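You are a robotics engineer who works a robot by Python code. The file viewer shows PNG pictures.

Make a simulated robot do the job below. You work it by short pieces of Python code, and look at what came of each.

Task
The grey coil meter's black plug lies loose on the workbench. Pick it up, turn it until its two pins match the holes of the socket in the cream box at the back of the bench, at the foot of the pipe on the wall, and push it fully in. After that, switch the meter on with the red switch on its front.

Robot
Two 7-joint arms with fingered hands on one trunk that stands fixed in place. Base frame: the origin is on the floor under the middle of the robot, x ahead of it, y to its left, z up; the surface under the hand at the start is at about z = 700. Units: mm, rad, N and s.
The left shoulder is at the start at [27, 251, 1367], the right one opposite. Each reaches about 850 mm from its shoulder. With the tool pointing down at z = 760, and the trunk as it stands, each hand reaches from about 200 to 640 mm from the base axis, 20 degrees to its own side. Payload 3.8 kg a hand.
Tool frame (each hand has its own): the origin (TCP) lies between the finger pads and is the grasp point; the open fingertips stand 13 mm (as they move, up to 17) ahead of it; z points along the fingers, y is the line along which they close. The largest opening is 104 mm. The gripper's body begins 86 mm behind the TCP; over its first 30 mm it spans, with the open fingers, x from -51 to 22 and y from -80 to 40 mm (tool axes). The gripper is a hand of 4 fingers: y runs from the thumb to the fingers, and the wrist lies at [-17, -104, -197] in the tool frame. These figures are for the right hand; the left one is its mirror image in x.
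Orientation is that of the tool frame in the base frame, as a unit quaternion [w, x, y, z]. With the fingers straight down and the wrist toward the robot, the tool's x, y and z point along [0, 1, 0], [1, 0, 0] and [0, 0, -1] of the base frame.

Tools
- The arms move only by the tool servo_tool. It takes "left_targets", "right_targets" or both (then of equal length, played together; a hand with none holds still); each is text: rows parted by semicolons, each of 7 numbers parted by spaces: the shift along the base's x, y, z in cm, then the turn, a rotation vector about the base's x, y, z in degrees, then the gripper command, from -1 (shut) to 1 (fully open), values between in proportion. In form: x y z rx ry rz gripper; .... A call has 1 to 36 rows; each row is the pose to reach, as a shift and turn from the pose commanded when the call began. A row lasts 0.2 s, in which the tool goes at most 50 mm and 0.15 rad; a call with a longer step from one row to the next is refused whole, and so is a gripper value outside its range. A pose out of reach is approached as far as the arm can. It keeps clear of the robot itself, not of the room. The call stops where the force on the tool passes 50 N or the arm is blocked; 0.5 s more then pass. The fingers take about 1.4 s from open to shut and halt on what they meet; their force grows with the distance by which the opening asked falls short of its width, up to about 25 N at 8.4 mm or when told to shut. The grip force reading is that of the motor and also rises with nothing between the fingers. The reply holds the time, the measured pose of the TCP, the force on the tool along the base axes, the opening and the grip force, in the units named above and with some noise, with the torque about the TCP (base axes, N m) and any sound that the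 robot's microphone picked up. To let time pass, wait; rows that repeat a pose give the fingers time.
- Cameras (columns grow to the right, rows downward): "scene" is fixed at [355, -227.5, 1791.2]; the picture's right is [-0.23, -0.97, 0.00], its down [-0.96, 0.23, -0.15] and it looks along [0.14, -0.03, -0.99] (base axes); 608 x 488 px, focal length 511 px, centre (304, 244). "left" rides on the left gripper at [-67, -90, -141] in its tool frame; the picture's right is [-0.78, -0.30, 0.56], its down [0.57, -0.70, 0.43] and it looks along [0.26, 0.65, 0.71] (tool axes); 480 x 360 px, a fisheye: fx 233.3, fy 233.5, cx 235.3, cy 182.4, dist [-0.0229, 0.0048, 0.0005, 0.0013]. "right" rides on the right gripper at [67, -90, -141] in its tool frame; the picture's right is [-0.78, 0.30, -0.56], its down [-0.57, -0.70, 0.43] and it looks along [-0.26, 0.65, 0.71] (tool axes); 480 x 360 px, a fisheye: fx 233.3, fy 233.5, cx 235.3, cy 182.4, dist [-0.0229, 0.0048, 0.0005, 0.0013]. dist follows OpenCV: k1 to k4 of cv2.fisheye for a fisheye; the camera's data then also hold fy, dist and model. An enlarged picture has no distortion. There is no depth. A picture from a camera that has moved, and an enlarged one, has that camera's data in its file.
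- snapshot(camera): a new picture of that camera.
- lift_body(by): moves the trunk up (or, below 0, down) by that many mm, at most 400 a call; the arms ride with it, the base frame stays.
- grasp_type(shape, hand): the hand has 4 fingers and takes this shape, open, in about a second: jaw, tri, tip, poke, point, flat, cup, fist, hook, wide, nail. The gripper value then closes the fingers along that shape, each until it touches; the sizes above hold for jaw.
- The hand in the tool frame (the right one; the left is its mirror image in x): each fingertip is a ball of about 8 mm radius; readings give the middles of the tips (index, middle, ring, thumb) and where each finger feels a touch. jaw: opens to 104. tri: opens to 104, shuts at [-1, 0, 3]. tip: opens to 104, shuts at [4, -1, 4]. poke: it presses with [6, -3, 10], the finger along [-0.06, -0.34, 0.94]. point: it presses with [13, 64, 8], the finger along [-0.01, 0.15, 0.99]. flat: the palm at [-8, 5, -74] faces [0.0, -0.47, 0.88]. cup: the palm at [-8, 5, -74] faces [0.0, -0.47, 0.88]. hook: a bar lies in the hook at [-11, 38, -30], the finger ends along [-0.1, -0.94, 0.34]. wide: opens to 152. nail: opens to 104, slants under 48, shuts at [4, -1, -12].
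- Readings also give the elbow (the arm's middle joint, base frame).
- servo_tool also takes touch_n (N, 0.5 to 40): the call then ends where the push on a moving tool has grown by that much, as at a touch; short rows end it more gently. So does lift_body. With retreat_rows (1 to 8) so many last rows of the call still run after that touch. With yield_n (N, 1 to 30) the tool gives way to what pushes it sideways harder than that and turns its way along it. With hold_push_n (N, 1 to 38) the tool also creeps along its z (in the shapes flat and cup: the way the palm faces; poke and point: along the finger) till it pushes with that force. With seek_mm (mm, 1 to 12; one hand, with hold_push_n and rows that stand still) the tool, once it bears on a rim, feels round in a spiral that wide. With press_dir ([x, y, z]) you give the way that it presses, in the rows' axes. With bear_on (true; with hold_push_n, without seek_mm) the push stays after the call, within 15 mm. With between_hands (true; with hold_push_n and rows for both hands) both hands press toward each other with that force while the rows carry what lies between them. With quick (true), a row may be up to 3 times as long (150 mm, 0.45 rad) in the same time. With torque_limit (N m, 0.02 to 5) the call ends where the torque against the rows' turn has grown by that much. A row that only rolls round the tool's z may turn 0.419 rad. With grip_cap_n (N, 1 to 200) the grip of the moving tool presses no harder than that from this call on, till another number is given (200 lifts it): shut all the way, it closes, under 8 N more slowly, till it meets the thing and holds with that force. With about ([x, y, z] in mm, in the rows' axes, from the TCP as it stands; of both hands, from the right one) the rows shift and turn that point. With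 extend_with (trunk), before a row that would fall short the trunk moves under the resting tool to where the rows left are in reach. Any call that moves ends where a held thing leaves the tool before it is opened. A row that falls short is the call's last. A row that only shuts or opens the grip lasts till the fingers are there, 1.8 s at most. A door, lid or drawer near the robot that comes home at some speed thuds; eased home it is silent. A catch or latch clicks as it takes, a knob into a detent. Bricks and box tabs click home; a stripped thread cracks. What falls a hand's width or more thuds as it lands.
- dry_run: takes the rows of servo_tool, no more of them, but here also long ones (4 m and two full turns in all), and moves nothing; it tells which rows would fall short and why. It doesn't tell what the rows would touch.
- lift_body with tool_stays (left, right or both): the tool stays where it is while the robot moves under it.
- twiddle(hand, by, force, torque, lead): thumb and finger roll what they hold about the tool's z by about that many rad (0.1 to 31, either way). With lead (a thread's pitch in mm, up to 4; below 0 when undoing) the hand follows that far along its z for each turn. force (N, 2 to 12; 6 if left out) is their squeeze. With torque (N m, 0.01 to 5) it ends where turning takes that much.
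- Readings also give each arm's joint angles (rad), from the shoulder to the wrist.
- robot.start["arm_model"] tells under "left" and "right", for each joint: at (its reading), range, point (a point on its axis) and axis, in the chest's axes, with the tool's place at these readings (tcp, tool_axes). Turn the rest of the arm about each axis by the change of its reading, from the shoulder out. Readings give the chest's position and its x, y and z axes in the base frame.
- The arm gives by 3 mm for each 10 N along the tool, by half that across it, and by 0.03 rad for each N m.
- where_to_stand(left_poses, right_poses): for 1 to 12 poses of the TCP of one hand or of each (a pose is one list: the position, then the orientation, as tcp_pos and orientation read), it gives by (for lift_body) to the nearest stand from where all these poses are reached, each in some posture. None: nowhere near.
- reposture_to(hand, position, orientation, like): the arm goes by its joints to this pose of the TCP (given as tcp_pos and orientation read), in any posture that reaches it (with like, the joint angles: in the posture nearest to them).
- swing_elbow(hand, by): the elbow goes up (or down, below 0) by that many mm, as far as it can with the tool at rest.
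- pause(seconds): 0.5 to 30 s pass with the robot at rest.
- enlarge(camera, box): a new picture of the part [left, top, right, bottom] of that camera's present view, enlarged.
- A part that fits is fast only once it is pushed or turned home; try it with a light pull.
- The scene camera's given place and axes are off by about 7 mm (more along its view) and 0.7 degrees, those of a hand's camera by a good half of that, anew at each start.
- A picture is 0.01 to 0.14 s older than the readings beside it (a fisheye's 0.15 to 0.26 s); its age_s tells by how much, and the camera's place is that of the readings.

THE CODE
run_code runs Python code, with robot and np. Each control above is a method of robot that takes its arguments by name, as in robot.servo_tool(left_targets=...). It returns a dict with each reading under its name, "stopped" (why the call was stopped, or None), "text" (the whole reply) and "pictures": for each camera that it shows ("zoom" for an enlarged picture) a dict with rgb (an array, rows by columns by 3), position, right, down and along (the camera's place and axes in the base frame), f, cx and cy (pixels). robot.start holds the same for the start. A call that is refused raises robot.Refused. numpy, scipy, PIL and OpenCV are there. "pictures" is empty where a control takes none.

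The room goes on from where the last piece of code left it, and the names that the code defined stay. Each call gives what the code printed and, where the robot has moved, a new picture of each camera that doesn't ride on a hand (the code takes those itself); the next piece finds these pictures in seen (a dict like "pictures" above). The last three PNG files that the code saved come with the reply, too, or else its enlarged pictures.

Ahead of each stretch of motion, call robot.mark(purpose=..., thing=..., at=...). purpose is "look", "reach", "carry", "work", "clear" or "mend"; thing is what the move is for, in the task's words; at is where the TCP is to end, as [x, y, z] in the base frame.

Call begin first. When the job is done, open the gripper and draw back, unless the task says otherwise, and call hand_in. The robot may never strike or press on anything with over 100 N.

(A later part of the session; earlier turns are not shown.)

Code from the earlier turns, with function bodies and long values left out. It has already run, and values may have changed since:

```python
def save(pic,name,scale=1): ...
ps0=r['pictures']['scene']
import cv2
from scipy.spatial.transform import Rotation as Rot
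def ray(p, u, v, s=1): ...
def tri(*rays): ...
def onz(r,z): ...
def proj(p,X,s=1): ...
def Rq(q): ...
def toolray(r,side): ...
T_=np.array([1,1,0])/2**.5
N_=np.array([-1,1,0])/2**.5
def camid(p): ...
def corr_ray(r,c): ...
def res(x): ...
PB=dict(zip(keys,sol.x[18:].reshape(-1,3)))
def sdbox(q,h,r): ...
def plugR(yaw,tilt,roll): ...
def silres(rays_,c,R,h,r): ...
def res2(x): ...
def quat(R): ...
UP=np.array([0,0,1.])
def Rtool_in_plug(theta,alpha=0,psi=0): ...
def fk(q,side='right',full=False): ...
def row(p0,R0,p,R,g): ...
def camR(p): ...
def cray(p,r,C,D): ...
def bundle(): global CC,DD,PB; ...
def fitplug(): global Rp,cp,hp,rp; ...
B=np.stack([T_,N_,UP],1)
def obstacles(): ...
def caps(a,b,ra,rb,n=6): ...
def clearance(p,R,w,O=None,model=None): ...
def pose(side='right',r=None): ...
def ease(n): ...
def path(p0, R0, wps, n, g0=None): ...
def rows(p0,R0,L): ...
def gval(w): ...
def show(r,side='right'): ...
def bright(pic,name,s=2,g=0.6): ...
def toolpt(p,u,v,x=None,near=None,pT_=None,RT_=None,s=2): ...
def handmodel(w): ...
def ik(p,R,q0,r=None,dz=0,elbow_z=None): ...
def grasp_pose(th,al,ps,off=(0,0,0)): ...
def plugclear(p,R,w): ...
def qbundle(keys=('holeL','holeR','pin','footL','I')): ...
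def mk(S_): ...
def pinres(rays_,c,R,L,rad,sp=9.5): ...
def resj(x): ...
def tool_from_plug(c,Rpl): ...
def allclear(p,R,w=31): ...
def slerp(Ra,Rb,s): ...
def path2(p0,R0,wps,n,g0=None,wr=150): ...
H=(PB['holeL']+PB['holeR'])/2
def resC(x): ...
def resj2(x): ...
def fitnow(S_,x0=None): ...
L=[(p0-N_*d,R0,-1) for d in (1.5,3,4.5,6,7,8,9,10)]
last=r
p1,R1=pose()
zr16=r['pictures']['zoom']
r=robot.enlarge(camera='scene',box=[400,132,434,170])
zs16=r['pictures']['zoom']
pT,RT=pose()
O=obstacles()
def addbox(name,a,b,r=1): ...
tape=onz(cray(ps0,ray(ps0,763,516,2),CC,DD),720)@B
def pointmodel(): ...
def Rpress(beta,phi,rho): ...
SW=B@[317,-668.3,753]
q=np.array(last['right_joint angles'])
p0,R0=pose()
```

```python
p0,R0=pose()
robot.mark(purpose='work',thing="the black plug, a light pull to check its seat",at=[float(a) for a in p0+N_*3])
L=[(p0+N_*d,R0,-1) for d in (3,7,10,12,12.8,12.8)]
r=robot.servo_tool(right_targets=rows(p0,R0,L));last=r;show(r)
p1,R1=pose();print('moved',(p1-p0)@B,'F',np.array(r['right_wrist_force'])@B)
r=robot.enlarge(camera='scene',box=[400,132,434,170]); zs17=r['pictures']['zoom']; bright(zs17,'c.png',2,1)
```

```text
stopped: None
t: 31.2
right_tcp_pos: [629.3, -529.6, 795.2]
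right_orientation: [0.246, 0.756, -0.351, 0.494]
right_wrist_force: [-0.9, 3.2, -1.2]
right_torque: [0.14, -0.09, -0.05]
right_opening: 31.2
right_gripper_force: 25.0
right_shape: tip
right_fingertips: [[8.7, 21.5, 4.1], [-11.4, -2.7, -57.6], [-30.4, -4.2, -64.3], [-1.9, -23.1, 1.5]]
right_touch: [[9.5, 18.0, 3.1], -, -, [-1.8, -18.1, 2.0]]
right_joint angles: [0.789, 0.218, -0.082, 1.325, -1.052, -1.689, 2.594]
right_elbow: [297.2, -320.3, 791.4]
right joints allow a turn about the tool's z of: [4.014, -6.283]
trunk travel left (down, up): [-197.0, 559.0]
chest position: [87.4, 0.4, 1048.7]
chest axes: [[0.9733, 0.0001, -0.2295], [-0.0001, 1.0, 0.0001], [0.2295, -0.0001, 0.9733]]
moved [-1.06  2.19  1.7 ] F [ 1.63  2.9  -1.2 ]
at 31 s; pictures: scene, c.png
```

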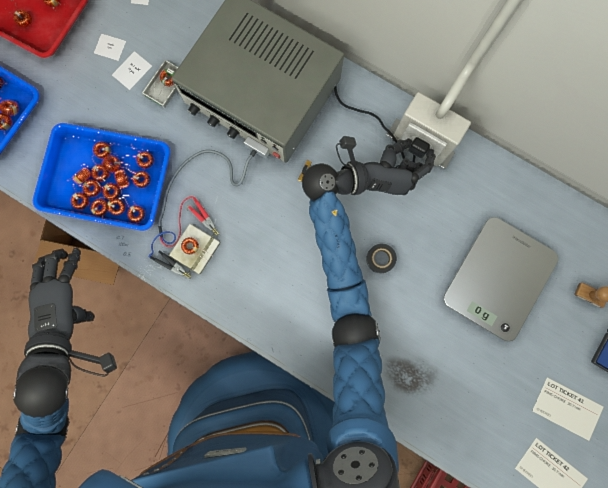

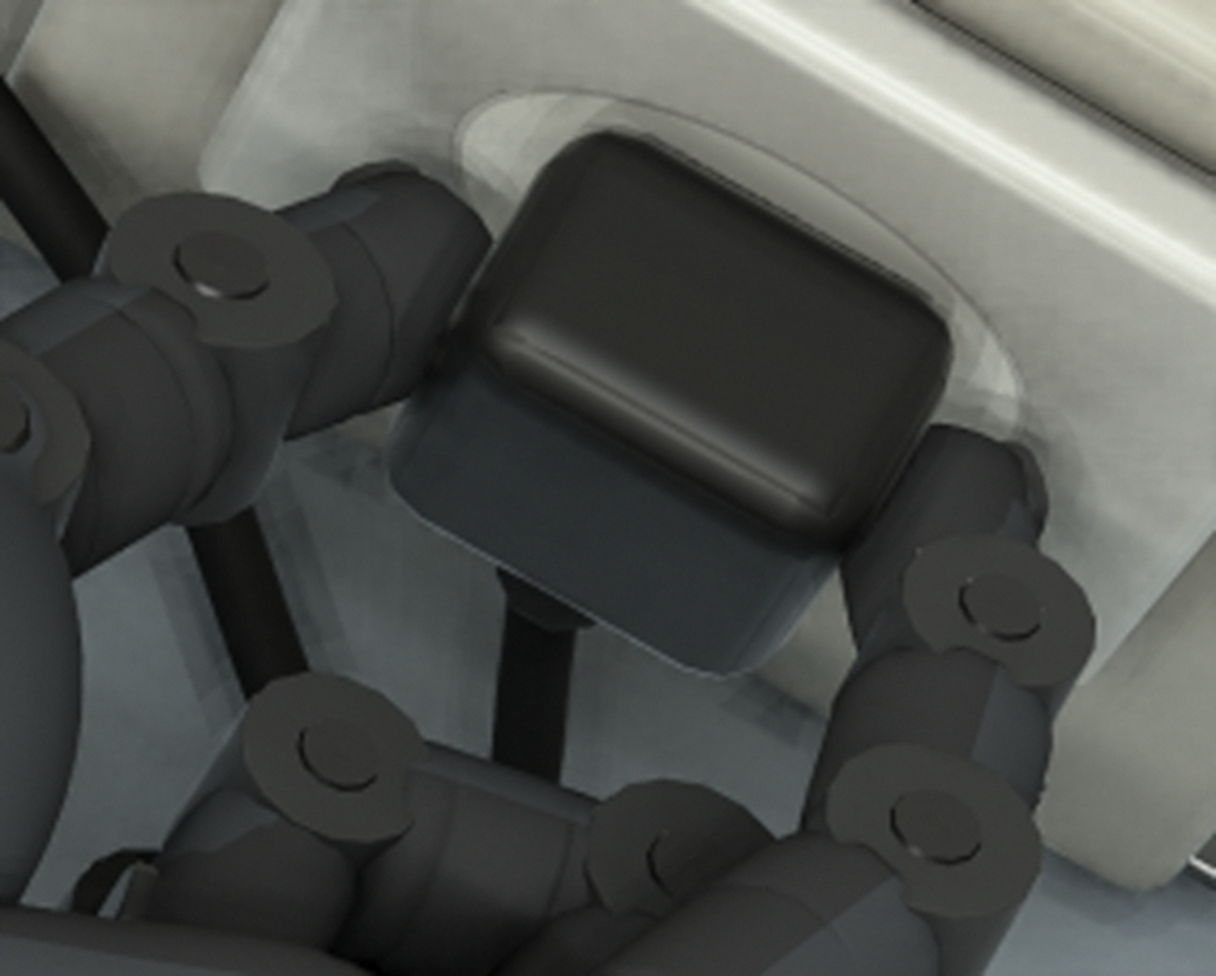

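```python
p0,R0=pose()
L=[(p0+N_*d-UP*.4,R0,-1) for d in (1.6,3.2,3.2)]
r=robot.servo_tool(right_targets=rows(p0,R0,L));last=r
p1,R1=pose();F=np.array(r['right_wrist_force'])@B;print('moved',(p1-p0)@B,'F',F,r['stopped'],[l for l in r['text'].split('\n') if 'heard' in l or 'mean' in l])
r=robot.enlarge(camera='scene',box=[400,132,434,170]); zs18=r['pictures']['zoom']; bright(zs18,'b.png',2,1)
def shift(a,b,box=(220,90,440,320)):
    x0,y0,x1,y1=box;A=cv2.cvtColor(a['rgb'],cv2.COLOR_RGB2GRAY).astype(np.float32);Bb=cv2.cvtColor(b['rgb'],cv2.COLOR_RGB2GRAY).astype(np.float32)
    m=cv2.matchTemplate(Bb[y0-30:y1+30,x0-30:x1+30],A[y0:y1,x0:x1],cv2.TM_CCOEFF_NORMED);_,v,_,l=cv2.minMaxLoc(m);return (np.array(l)-30)*1060/a['f'],v
sh=shift(zs16,zs18,(250,90,440,300));print('plug shift in mm',sh)
if np.linalg.norm(sh[0])<0.7:
    p0,R0=p1,R1
    pe=p0+N_*62+T_*12+UP*8
    L=[(p0,R0,gval(36)),(p0,R0,gval(46)),(p0+N_*1,R0,gval(56))]+[(p0+(pe-p0)*s,R0,gval(60)) for s in (.1,.28,.52,.76,.93,1)]
    robot.mark(purpose='clear',thing="the black plug",at=[float(a) for a in pe])
    r=robot.servo_tool(right_targets=rows(p0,R0,L));last=r;show(r)
    r=robot.enlarge(camera='scene',box=[400,132,434,170]); zs19=r['pictures']['zoom']; bright(zs19,'c.png',2,1)
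    print('plug shift in mm',shift(zs16,zs19,(260,100,430,290)))
    r=robot.snapshot(camera='right'); pr5=r['pictures']['right']; save(pr5,'a.png',2)
```

```text
moved [-0.57  1.84 -0.7 ] F [ 0.92 -3.89  0.  ] None []
plug shift in mm (array([-0.16, -0.32]), 0.9773443341255188)
stopped: None
t: 35.6
right_tcp_pos: [591.0, -474.2, 799.0]
right_orientation: [0.247, 0.759, -0.349, 0.491]
right_wrist_force: [-0.7, 0.2, -0.2]
right_torque: [-0.01, -0.01, 0.0]
right_opening: 58.0
right_gripper_force: 0.2
right_shape: tip
right_fingertips: [[9.7, 36.5, 4.2], [-10.5, -3.9, -46.3], [-29.3, -7.1, -53.8], [0.1, -39.5, 2.1]]
right_joint angles: [0.675, 0.152, -0.131, 1.552, -1.134, -1.817, 2.512]
right_elbow: [270.1, -295.6, 764.6]
right joints allow a turn about the tool's z of: [1.396, -6.283]
trunk travel left (down, up): [-197.0, 559.0]
chest position: [87.2, 0.4, 1048.8]
chest axes: [[0.9733, 0.0, -0.2295], [0.0, 1.0, 0.0002], [0.2295, -0.0002, 0.9733]]
plug shift in mm (array([-0.48, -0.48]), 0.9161232113838196)
at 36 s; pictures: scene, b.png, c.png, a.png
```

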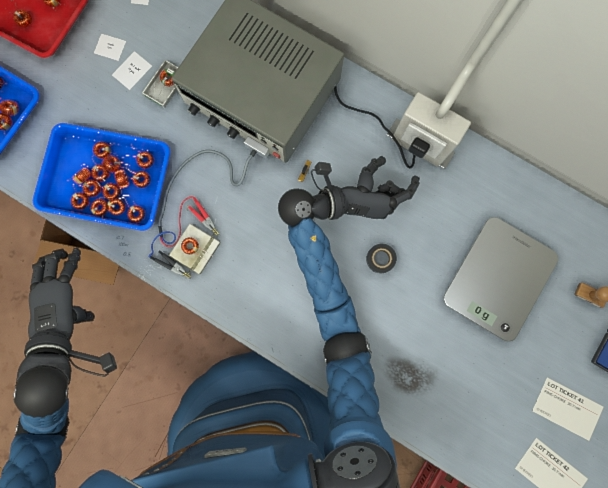

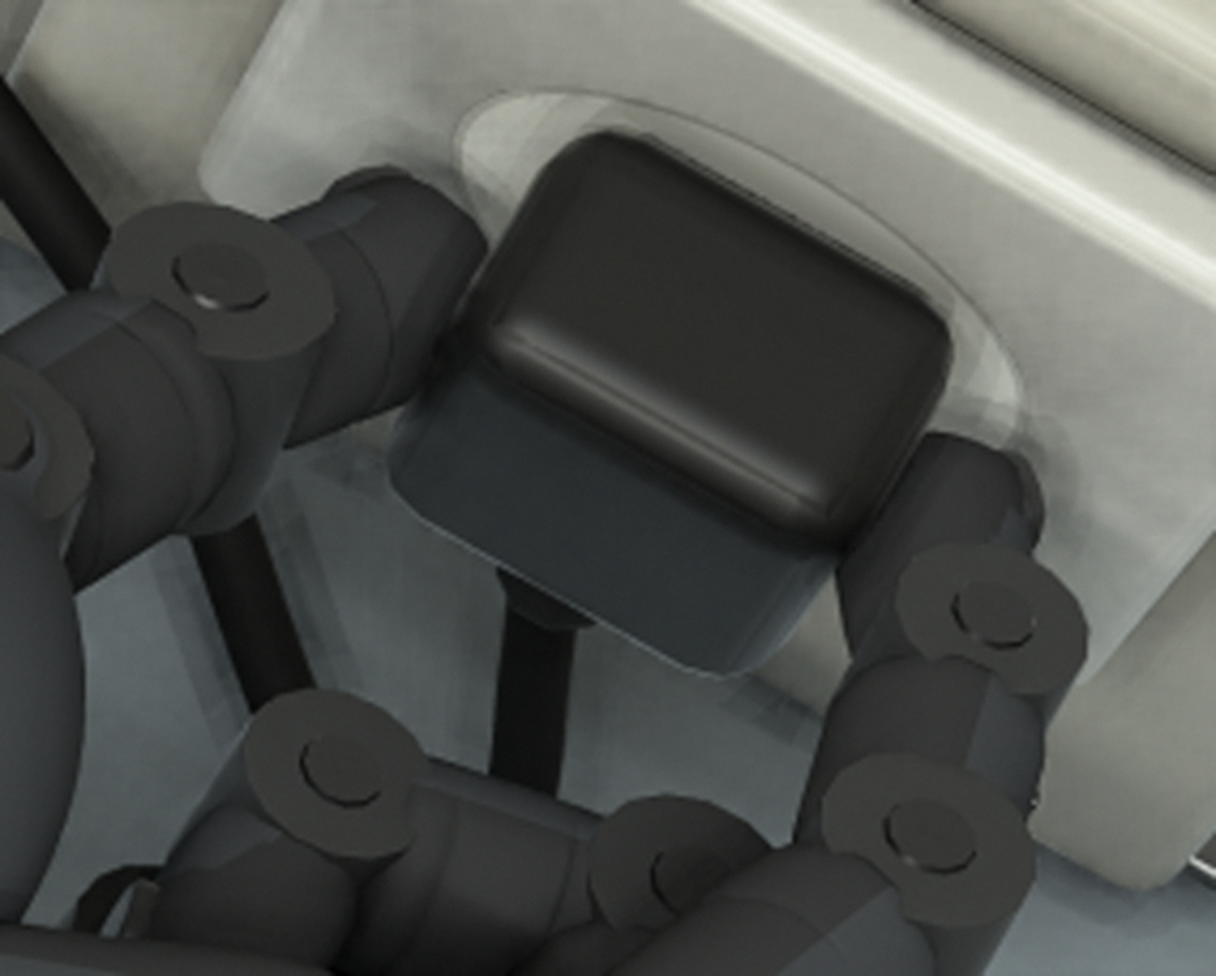

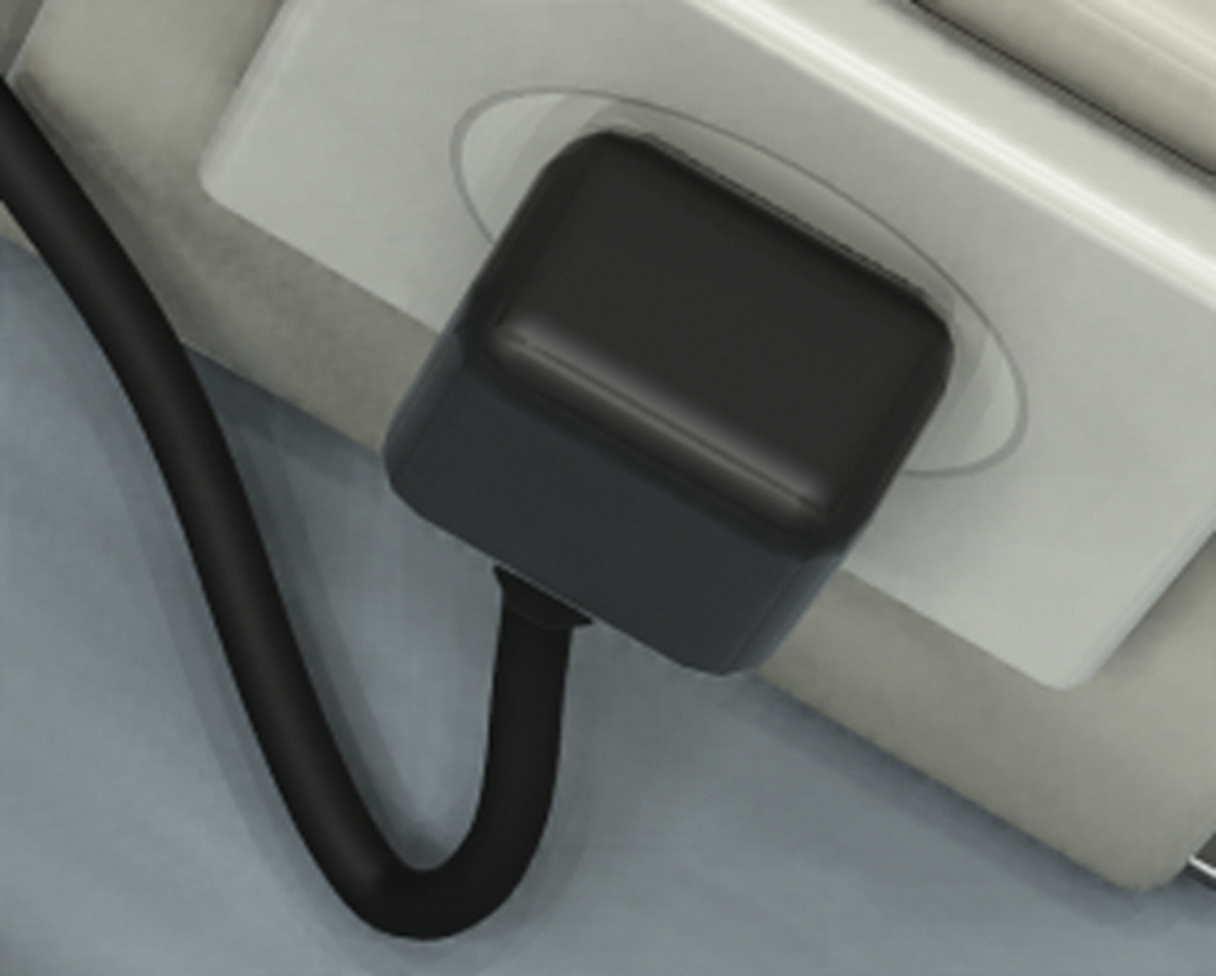

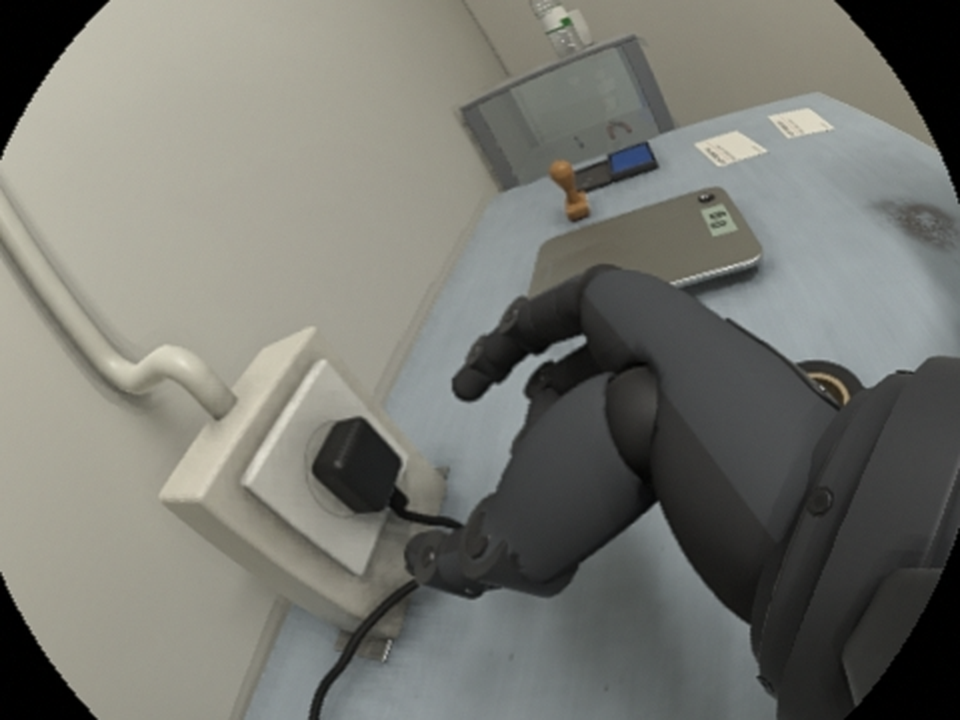

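```python
Rs=Rpress(-20,50,35);ps_=SW+N_*3-Rs@[13,63,0]
print(ik(ps_,Rs,np.array(last['right_joint angles']),dz=90),ik(ps_+N_*40,Rs,np.array(last['right_joint angles']),dz=90))
robot.mark(purpose='reach',thing="the red switch on the meter's front",at=[float(a) for a in ps_+N_*6])
r=robot.lift_body(by=90);last=r;print(r['text'])
r=robot.grasp_type(shape='point',hand='right');last=r;show(r)
r=robot.snapshot(camera='right'); pr6=r['pictures']['right']; bright(pr6,'a.png',2,.8)
r=robot.enlarge(camera='scene',box=[300,110,450,240]); bright(r['pictures']['zoom'],'b.png',2,.8)
```

```text
(array([ 0.6 ,  0.02, -0.61,  1.1 , -1.01, -1.24,  1.95]), 0.0, array([ 231.58, -237.53,  857.49]), array([489.36, -95.38, 804.5 ])) (array([ 0.54, -0.  , -0.66,  1.19, -1.03, -1.32,  1.94]), 0.0, array([ 214.48, -230.63,  848.2 ]), array([461.07, -67.09, 804.5 ]))
t: 37.2
left_tcp_pos: [505.7, 150.2, 959.3]
left_orientation: [0.119, 0.697, 0.698, 0.117]
left_wrist_force: [-0.5, -0.1, -0.3]
left_torque: [0.01, 0.01, 0.03]
left_opening: 103.8
left_gripper_force: 0.0
left_shape: jaw
left_fingertips: [[-12.9, 58.5, 2.3], [11.0, 60.4, 4.3], [35.3, 60.2, 0.2], [-0.1, -60.7, 1.1]]
left_joint angles: [0.548, 0.072, -0.377, 2.407, -0.15, -1.838, 0.319]
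left_elbow: [222.5, 262.2, 848.6]
right_tcp_pos: [592.0, -474.8, 890.0]
right_orientation: [0.249, 0.759, -0.349, 0.489]
right_wrist_force: [0.4, 0.4, 0.8]
right_torque: [0.01, 0.0, -0.01]
right_opening: 58.0
right_gripper_force: 0.1
right_shape: tip
right_fingertips: [[9.7, 36.5, 4.2], [-10.5, -3.9, -46.3], [-29.3, -7.1, -53.8], [0.1, -39.5, 2.1]]
right_joint angles: [0.684, -0.051, 0.103, 1.384, -1.361, -1.593, 2.503]
right_elbow: [265.6, -236.2, 872.7]
trunk travel left (down, up): [-287.0, 469.0]
chest position: [56.4, -0.7, 1138.2]
chest axes: [[0.9897, 0.0, -0.1429], [0.0, 1.0, 0.0002], [0.1429, -0.0002, 0.9897]]
stopped: None
t: 38.8
right_tcp_pos: [591.1, -474.4, 892.2]
right_orientation: [0.248, 0.759, -0.35, 0.49]
right_wrist_force: [-0.5, 0.0, -0.1]
right_torque: [0.01, -0.02, 0.02]
right_opening: 0.0
right_gripper_force: 0.1
right_shape: point
right_fingertips: [[13.6, 64.0, -0.1], [-11.2, -8.8, -51.0], [-29.9, -10.9, -55.3], [20.2, 32.1, -26.9]]
right_joint angles: [0.686, -0.051, 0.101, 1.388, -1.361, -1.593, 2.499]
right_elbow: [265.5, -238.1, 873.9]
trunk travel left (down, up): [-287.0, 469.0]
chest position: [56.0, -0.7, 1138.4]
chest axes: [[0.9898, 0.0, -0.1424], [0.0, 1.0, 0.0001], [0.1424, -0.0001, 0.9898]]
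at 39 s; pictures: scene, a.png, b.png
```

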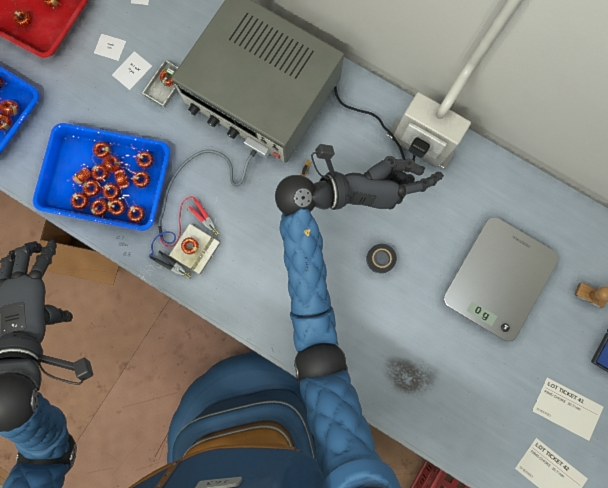

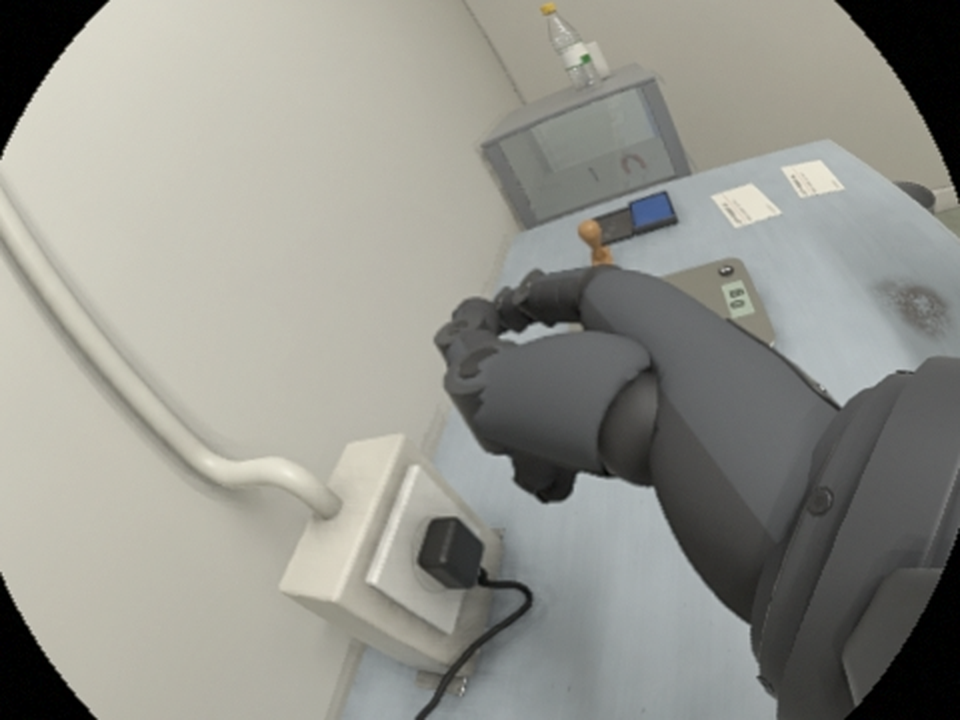

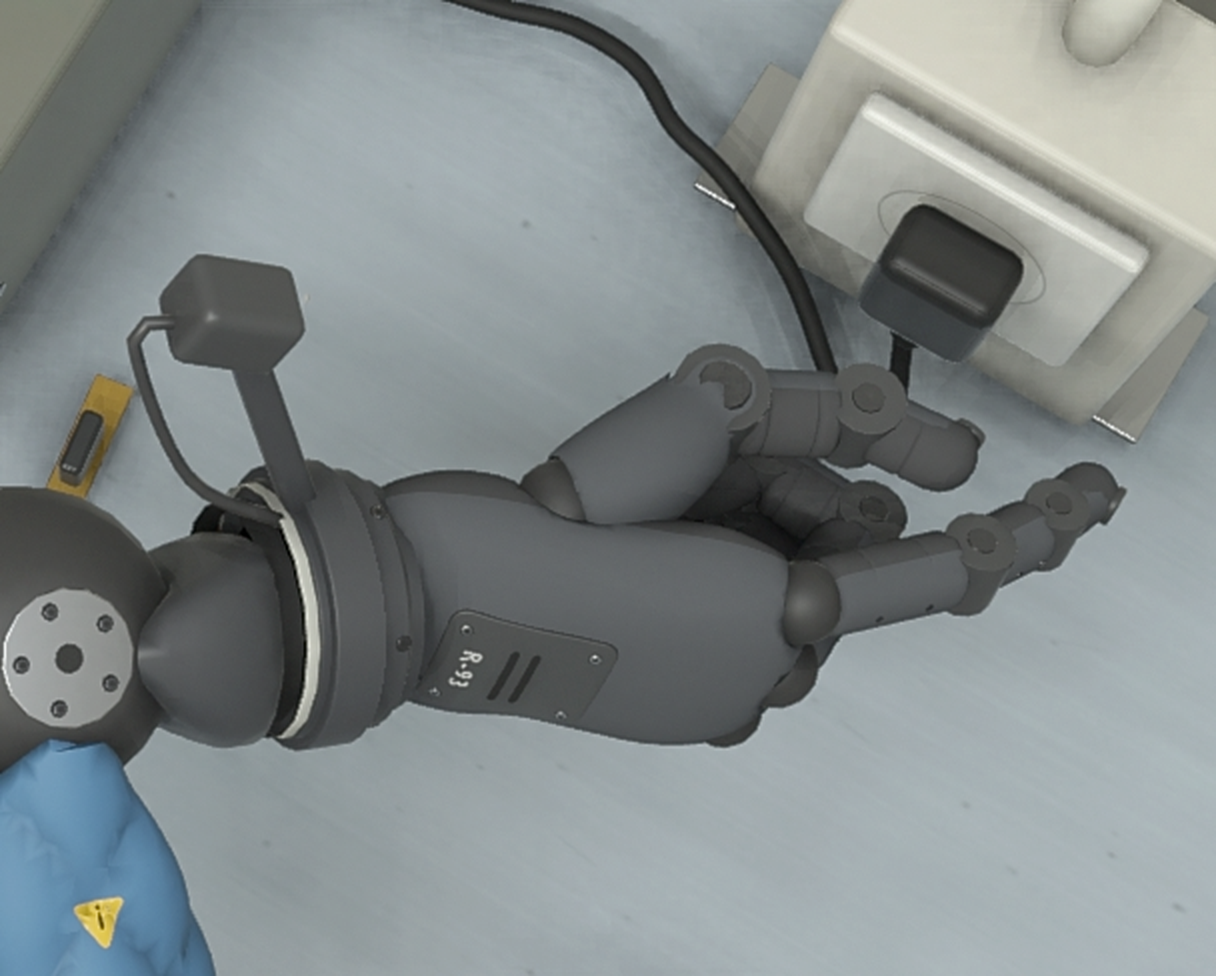

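```python
def pointmodel():
    m=handmodel(100);m['index']=np.array(caps([13.6,64,0],[13,59,-12],8,9.5,3)+caps([13,59,-12],[12,50,-32],9.5,11)+caps([12,50,-32],[8,25,-70],11,12))
    m['thumb']=np.array(caps([20,32,-27],[16,12,-35],9.5,12)+caps([16,12,-35],[12,-8,-58],12,15)+caps([12,-8,-58],[3,-30,-100],17,20));return m
for n_,uv in {'jig1':(380,450),'jig2':(440,485),'jig3':(395,547),'jig4':(338,510),'red':(395,400),'cable1':(470,368),'cable2':(420,302)}.items(): print(n_,onz(cray(ps0,ray(ps0,*uv,2),CC,DD),715)@B)
addbox('jig',[325,-500,700],[480,-350,750]);addbox('cable2',[354,-610,700],[480,-570,712])
q=np.array(last['right_joint angles']);p0,R0=pose();TIP=np.array([13.6,64,-.1])
for beta,phi,rho in ((-20,50,35),(-15,55,40),(-10,55,45),(-20,58,45),(-10,50,50),(-15,58,55)):
    R=Rpress(beta,phi,rho);p=SW+N_*3-R@TIP
    m=pointmodel();m['index']=m['index'][2:]
    c=clearance(p,R,0,O,m);qq,e,el,wr=ik(p,R,q)
    pp=p+N_*25
    L=path2(p0,R0,[(.6,B@[225,-640,835],slerp(R0,R,.7),0),(1,pp,R,0)],18)
    print(beta,phi,rho,c,'ik',e,qq,el,wr)
    print('  path',min(min(clearance(a[0],a[1],0,O,pointmodel()).values()) for a in L),robot.dry_run(right_targets=rows(p0,R0,L+[(p,R,0)]))['text'].split('\n')[0])
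```

```text
jig1 [ 400.93 -452.38  715.  ]
jig2 [ 325.74 -454.33  715.  ]
jig3 [ 330.08 -374.06  715.  ]
jig4 [ 403.12 -375.16  715.  ]
red [ 417.39 -506.45  715.  ]
cable1 [ 367.86 -578.57  715.  ]
cable2 [ 454.46 -612.21  715.  ]
max step 28.411380945967906 0.12486712325600594
-20 50 35 {'index': (10.9, 'meter'), 'thumb': (19.2, 'cable'), 'tuck': (22.5, 'bench'), 'palm': (19.2, 'jig'), 'wrist': (11.8, 'jig'), 'cam': (27.2, 'jig')} ik 0.0 [ 0.5  -0.12 -0.35  1.15 -1.24 -1.1   1.86] [ 212.19 -201.42  845.36] [488.61 -95.02 803.67]
  path (11.8, 'jig') every row is in reach
max step 28.12670242507125 0.12693725634331096
-15 55 40 {'index': (10.1, 'meter'), 'thumb': (21.5, 'cable'), 'tuck': (30.2, 'bench'), 'palm': (34.2, 'jig'), 'wrist': (27.0, 'jig'), 'cam': (49.5, 'jig')} ik 0.0 [ 0.5  -0.09 -0.35  1.26 -1.06 -1.13  1.72] [ 210.95 -209.68  843.51] [ 490.22 -103.57  828.78]
  path (17.7, 'meter') every row is in reach
max step 28.084339129011838 0.12647017419020357
-10 55 45 {'index': (9.9, 'meter'), 'thumb': (23.3, 'cable'), 'tuck': (30.8, 'bench'), 'palm': (39.5, 'jig'), 'wrist': (32.5, 'jig'), 'cam': (57.2, 'jig')} ik 0.0 [ 0.49 -0.07 -0.36  1.3  -0.99 -1.12  1.72] [ 207.91 -217.47  841.12] [ 487.18 -110.63  833.35]
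  path (17.5, 'meter') every row is in reach
max step 28.510067982630872 0.11685867469397726
-20 58 45 {'index': (9.9, 'meter'), 'thumb': (14.4, 'cable'), 'tuck': (33.8, 'cable'), 'palm': (33.2, 'jig'), 'wrist': (23.6, 'jig'), 'cam': (64.9, 'jig')} ik 0.0 [ 0.59 -0.22 -0.25  1.12 -1.14 -1.22  1.78] [ 235.07 -173.02  864.05] [518.13 -78.22 845.16]
  path (17.5, 'cable') every row is in reach
max step 28.552633707083114 0.11702502982454546
-10 50 50 {'index': (10.4, 'meter'), 'thumb': (19.3, 'cable'), 'tuck': (24.4, 'bench'), 'palm': (27.9, 'jig'), 'wrist': (19.0, 'jig'), 'cam': (52.9, 'jig')} ik 0.0 [ 0.5  -0.12 -0.33  1.21 -1.13 -1.09  1.91] [ 210.3  -201.93  844.38] [490.02 -99.07 819.  ]
  path (18.1, 'conn') every row is in reach
max step 28.64928376583257 0.11076095287785219
-15 58 55 {'index': (9.7, 'meter'), 'thumb': (14.5, 'cable'), 'tuck': (29.2, 'cable'), 'palm': (35.9, 'jig'), 'wrist': (29.0, 'jig'), 'cam': (79.9, 'jig')} ik 0.0 [ 0.61 -0.25 -0.21  1.11 -1.12 -1.24  1.84] [ 240.74 -165.99  869.65] [525.72 -76.29 855.28]
  path (17.4, 'cable') every row is in reach
at 39 s; pictures: scene
```

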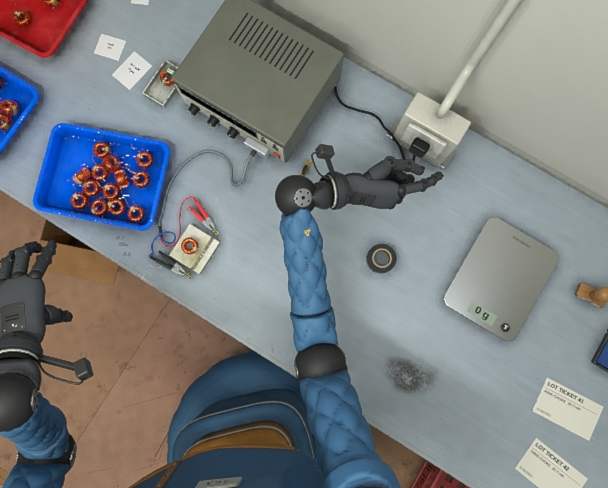

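```python
Rs=Rpress(-12,54,43);ptouch=SW+N_*8-Rs@TIP;pp=ptouch+N_*15
L=path2(p0,R0,[(.6,B@[225,-622,838],slerp(R0,Rs,.72),1),(1,pp,Rs,1)],19)
print([min(clearance(a[0],a[1],0,O,pointmodel()).values()) for a in L])
dr=robot.dry_run(right_targets=rows(p0,R0,L+[(ptouch-N_*8,Rs,1)]))['text'];print(dr)
if dr.startswith('every row'):
    robot.mark(purpose='reach',thing="the red switch on the meter's front",at=[float(a) for a in ptouch])
    r=robot.servo_tool(right_targets=rows(p0,R0,L));last=r;show(r)
    p1,R1=pose();print('tip from switch point',(p1+R1@np.array(last['right_fingertips'][0])-SW)@B)
    r=robot.snapshot(camera='right'); pr7=r['pictures']['right']; bright(pr7,'a.png',2,.8)
    r=robot.enlarge(camera='scene',box=[245,125,305,180]); zs20=r['pictures']['zoom']; bright(zs20,'b.png',2,.8)
    r=robot.snapshot(camera='left'); pl7=r['pictures']['left']; bright(pl7,'c.png',2,.8)
```

```text
max step 26.72959356468886 0.12225563473782639
[(104.3, 'plate'), (107.8, 'plate'), (111.8, 'plugin'), (115.2, 'plugin'), (119.7, 'plugin'), (124.1, 'plugin'), (130.0, 'plugin'), (138.9, 'plugin'), (126.2, 'meter'), (111.1, 'meter'), (97.4, 'meter'), (70.9, 'meter'), (47.6, 'meter'), (32.0, 'meter'), (23.0, 'meter'), (19.8, 'meter'), (18.7, 'clear'), (19.3, 'conn'), (15.1, 'conn')]
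every row is in reach
right fingertips at the last pose, as now bent (base frame): [[696.0, -250.0, 752.0], [619.0, -201.0, 752.0], [603.0, -210.0, 746.0], [672.0, -217.0, 762.0]]
stopped: None
t: 43.3
right_tcp_pos: [643.7, -189.8, 718.7]
right_orientation: [0.149, 0.907, 0.287, 0.272]
right_wrist_force: [0.1, -0.8, 0.2]
right_torque: [-0.04, 0.01, 0.0]
right_opening: 96.0
right_gripper_force: 0.0
right_shape: point
right_fingertips: [[12.7, 63.5, -1.0], [-10.8, -7.3, -56.0], [-29.9, -9.6, -61.2], [18.1, 30.4, -26.4]]
right_joint angles: [0.567, 0.101, -0.705, 1.306, -0.812, -1.326, 1.915]
right_elbow: [227.2, -264.9, 849.5]
right joints allow a turn about the tool's z of: [1.92, -2.618]
trunk travel left (down, up): [-287.0, 469.0]
chest position: [56.2, -0.1, 1139.5]
chest axes: [[0.9899, 0.0, -0.142], [0.0, 1.0, 0.0], [0.142, 0.0, 0.9899]]
tip from switch point [-0.61 23.4  -1.27]
at 43 s; pictures: scene, a.png, b.png, c.png
```

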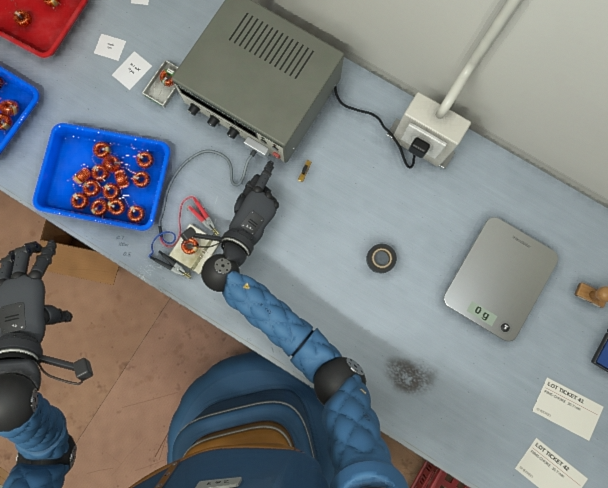

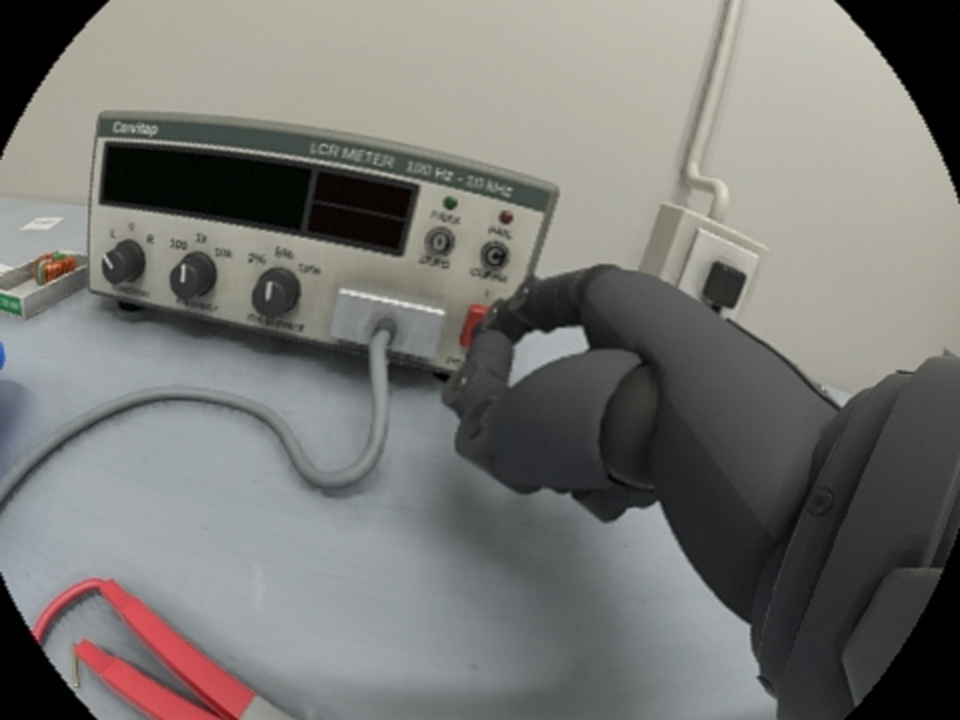

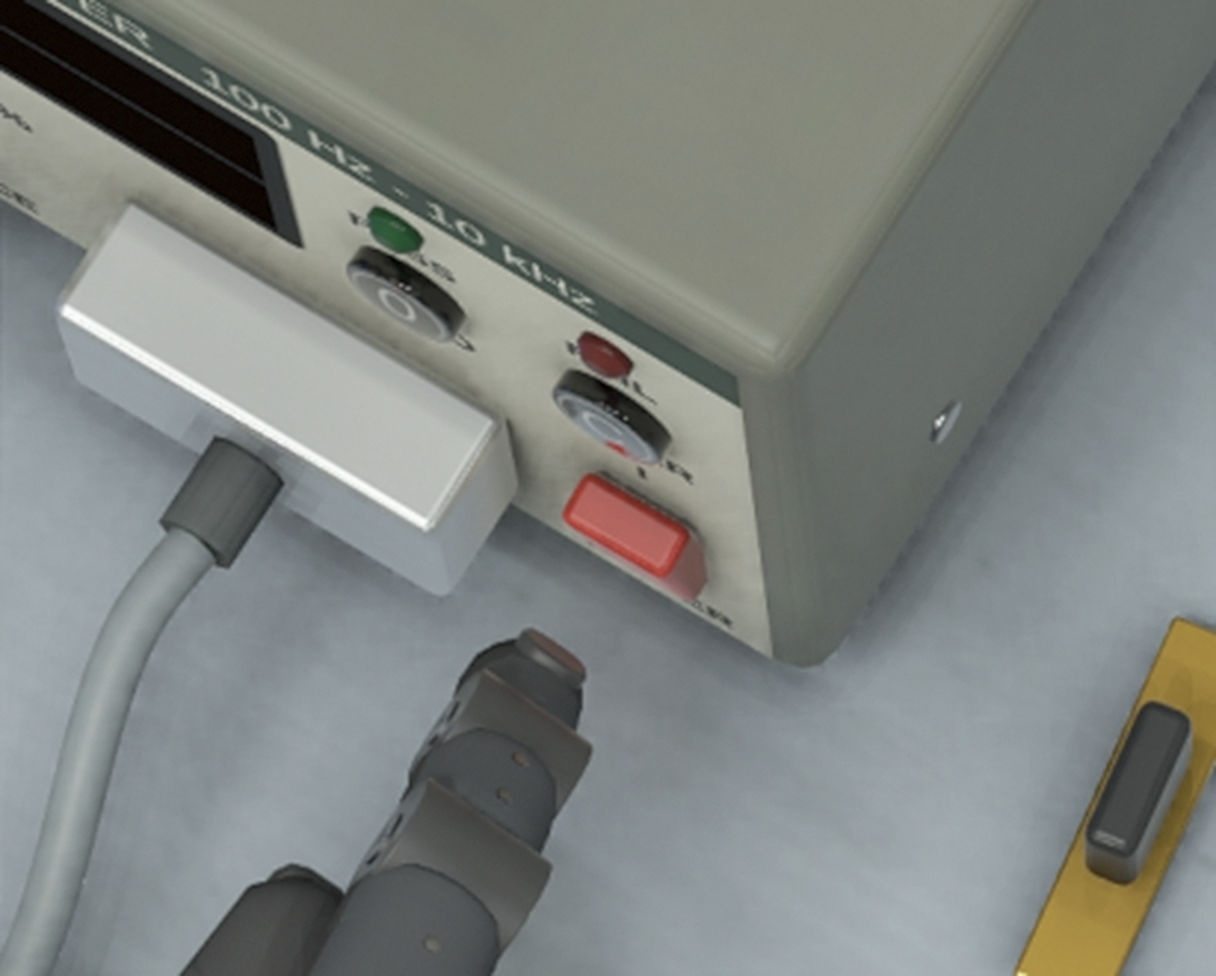

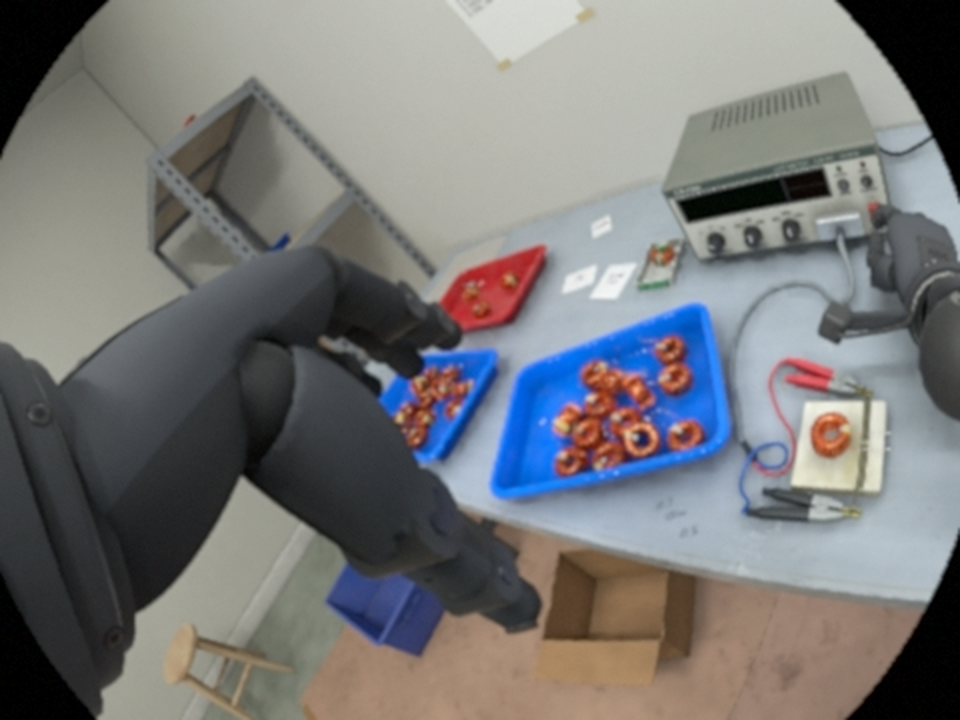

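```python
pr7['cam']=1;pr7['pose']=99
for k,uv in (('C',(494,256)),('I',(487,294))):
    o,d=cray(pr7,ray(pr7,*uv,2),CC,DD);print(k,'check',(o+d*((PB[k]-o)@N_)/(d@N_)-PB[k])@B)
p0,R0=pose()
L=[(p0-N_*d+(T_*.8+UP*1.6)*min(1,d/8),R0,1) for d in (3,7,11,13.5,15.5,17,18.5,20,21.5,23)]
robot.mark(purpose='work',thing="the red switch on the meter's front",at=[float(a) for a in p0-N_*19])
r=robot.servo_tool(right_targets=rows(p0,R0,L),touch_n=8);last=r;show(r)
p1,R1=pose();print('tip from switch point',(p1+R1@np.array(last['right_fingertips'][0])-SW)@B,'F',np.array(r['right_wrist_force'])@B)
r=robot.snapshot(camera='right'); pr8=r['pictures']['right']; bright(pr8,'a.png',2,.8)
r=robot.enlarge(camera='scene',box=[245,125,305,180]); zs21=r['pictures']['zoom']; bright(zs21,'b.png',2,.8)
```

```text
C check [ 1.9   0.   -1.02]
I check [ 1.47 -0.   -1.37]
stopped: stopped in row 10 (right hand): the force on the tool changed by as much as was asked; the commanded pose now lies on the row's line, as far along as the tool got
t: 45.9
right_tcp_pos: [655.6, -199.3, 719.8]
right_orientation: [0.15, 0.906, 0.286, 0.272]
right_wrist_force: [-3.9, 5.1, -0.8]
right_torque: [-0.11, -0.04, 0.01]
right_opening: 0.0
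right_gripper_force: 0.1
right_shape: point
right_fingertips: [[13.5, 62.2, 0.3], [-10.8, -7.3, -56.0], [-29.9, -9.6, -61.2], [18.1, 30.4, -26.4]]
right_touch: [[8.1, 69.2, 6.7], -, -, -]
right_joint angles: [0.592, 0.108, -0.688, 1.271, -0.799, -1.293, 1.913]
right_elbow: [235.0, -269.8, 857.8]
right joints allow a turn about the tool's z of: [1.92, -6.283]
trunk travel left (down, up): [-287.0, 469.0]
chest position: [55.9, 0.4, 1139.5]
chest axes: [[0.9899, 0.0, -0.1417], [-0.0001, 1.0, -0.0004], [0.1417, 0.0004, 0.9899]]
heard: click
stopped in row 10 (right hand): the force on the tool changed by as much as was asked; the commanded pose now lies on the row's line, as far along as the tool got
tip from switch point [ 2.47  8.79 -1.34] F [ 0.85  6.36 -0.8 ]
at 46 s; pictures: scene, a.png, b.png
```

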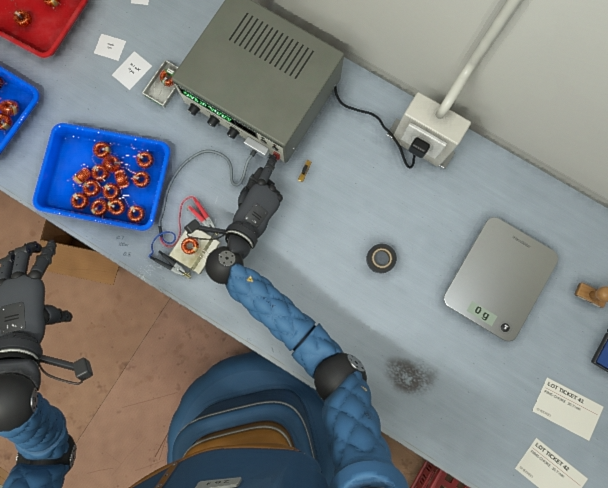

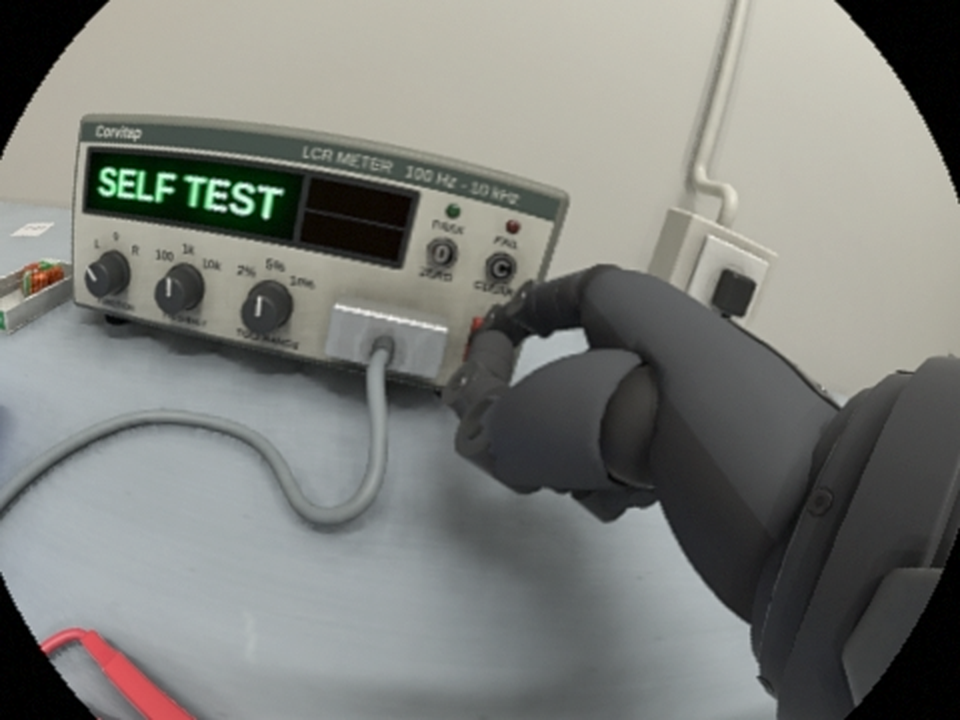

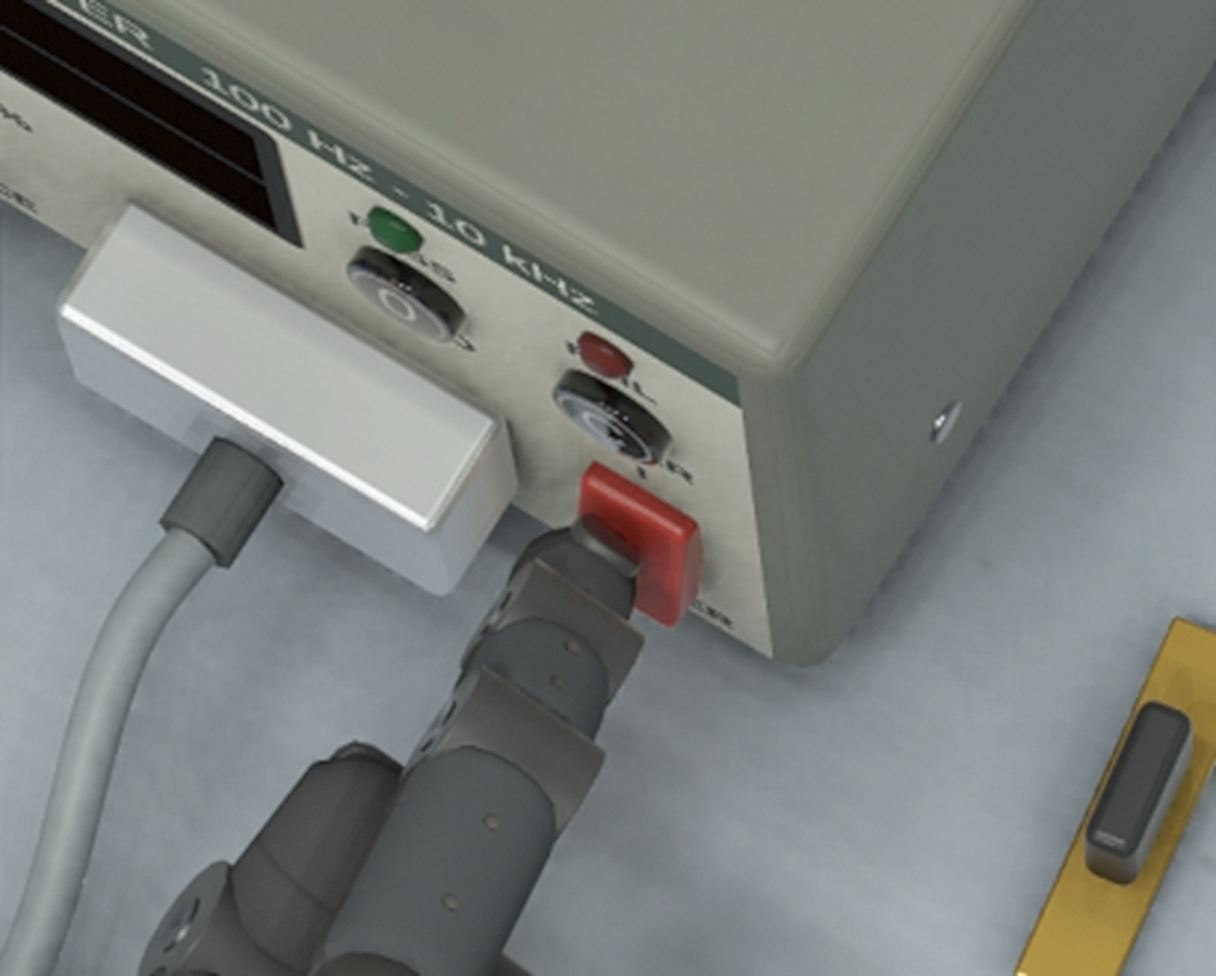

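```python
p0,R0=pose()
pe=p0+N_*60-T_*70+UP*120
L=path2(p0,R0,[(.18,p0+N_*20+UP*4,R0,1),(.5,p0+N_*42-T_*15+UP*45,R0,1),(1,pe,R0,1)],11)
print([min(clearance(a[0],a[1],0,O,pointmodel()).values()) for a in L])
dr=robot.dry_run(right_targets=rows(p0,R0,L))['text'];print(dr)
if dr.startswith('every row'):
    robot.mark(purpose='clear',thing="the red switch on the meter's front",at=[float(a) for a in pe])
    r=robot.servo_tool(right_targets=rows(p0,R0,L));last=r;show(r)
    r=robot.snapshot(camera='right'); pr9=r['pictures']['right']; bright(pr9,'a.png',2,.8)
    r=robot.enlarge(camera='scene',box=[400,132,434,170]); zs22=r['pictures']['zoom']; print('plug shift',shift(zs19,zs22,(260,100,430,290)))
    r=robot.enlarge(camera='left',box=[325,55,455,140]); bright(r['pictures']['zoom'],'b.png',2,.8)
    r=robot.snapshot(camera='scene'); ps9=r['pictures']['scene']; save(ps9,'c.png',2)
```

```text
max step 21.426265419749612 0.0
[(8.9, 'conn'), (13.5, 'conn'), (25.5, 'conn'), (36.6, 'clear'), (45.4, 'clear'), (55.4, 'meter'), (62.4, 'meter'), (71.4, 'meter'), (80.6, 'meter'), (88.0, 'meter'), (92.4, 'meter')]
every row is in reach
right fingertips at the last pose, as now bent (base frame): [[602.0, -252.0, 871.0], [523.0, -205.0, 878.0], [505.0, -214.0, 873.0], [576.0, -220.0, 881.0]]
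stopped: None
t: 48.5
right_tcp_pos: [566.1, -211.7, 839.6]
right_orientation: [0.149, 0.907, 0.286, 0.271]
right_wrist_force: [0.7, -0.3, 0.3]
right_torque: [0.0, 0.02, 0.03]
right_opening: 0.0
right_gripper_force: 0.1
right_shape: point
right_fingertips: [[13.6, 63.2, 0.8], [-10.8, -7.3, -56.0], [-29.9, -9.6, -61.2], [18.1, 30.4, -26.4]]
right_joint angles: [0.457, 0.25, -0.684, 1.958, -0.74, -1.67, 1.581]
right_elbow: [197.0, -313.6, 841.1]
right joints allow a turn about the tool's z of: [1.047, -6.109]
trunk travel left (down, up): [-287.0, 469.0]
chest position: [55.9, -0.2, 1139.9]
chest axes: [[0.9899, 0.0, -0.1415], [0.0, 1.0, 0.0001], [0.1415, -0.0001, 0.9899]]
plug shift (array([0., 0.]), 0.9978159666061401)
at 49 s; pictures: scene, a.png, b.png, c.png
```

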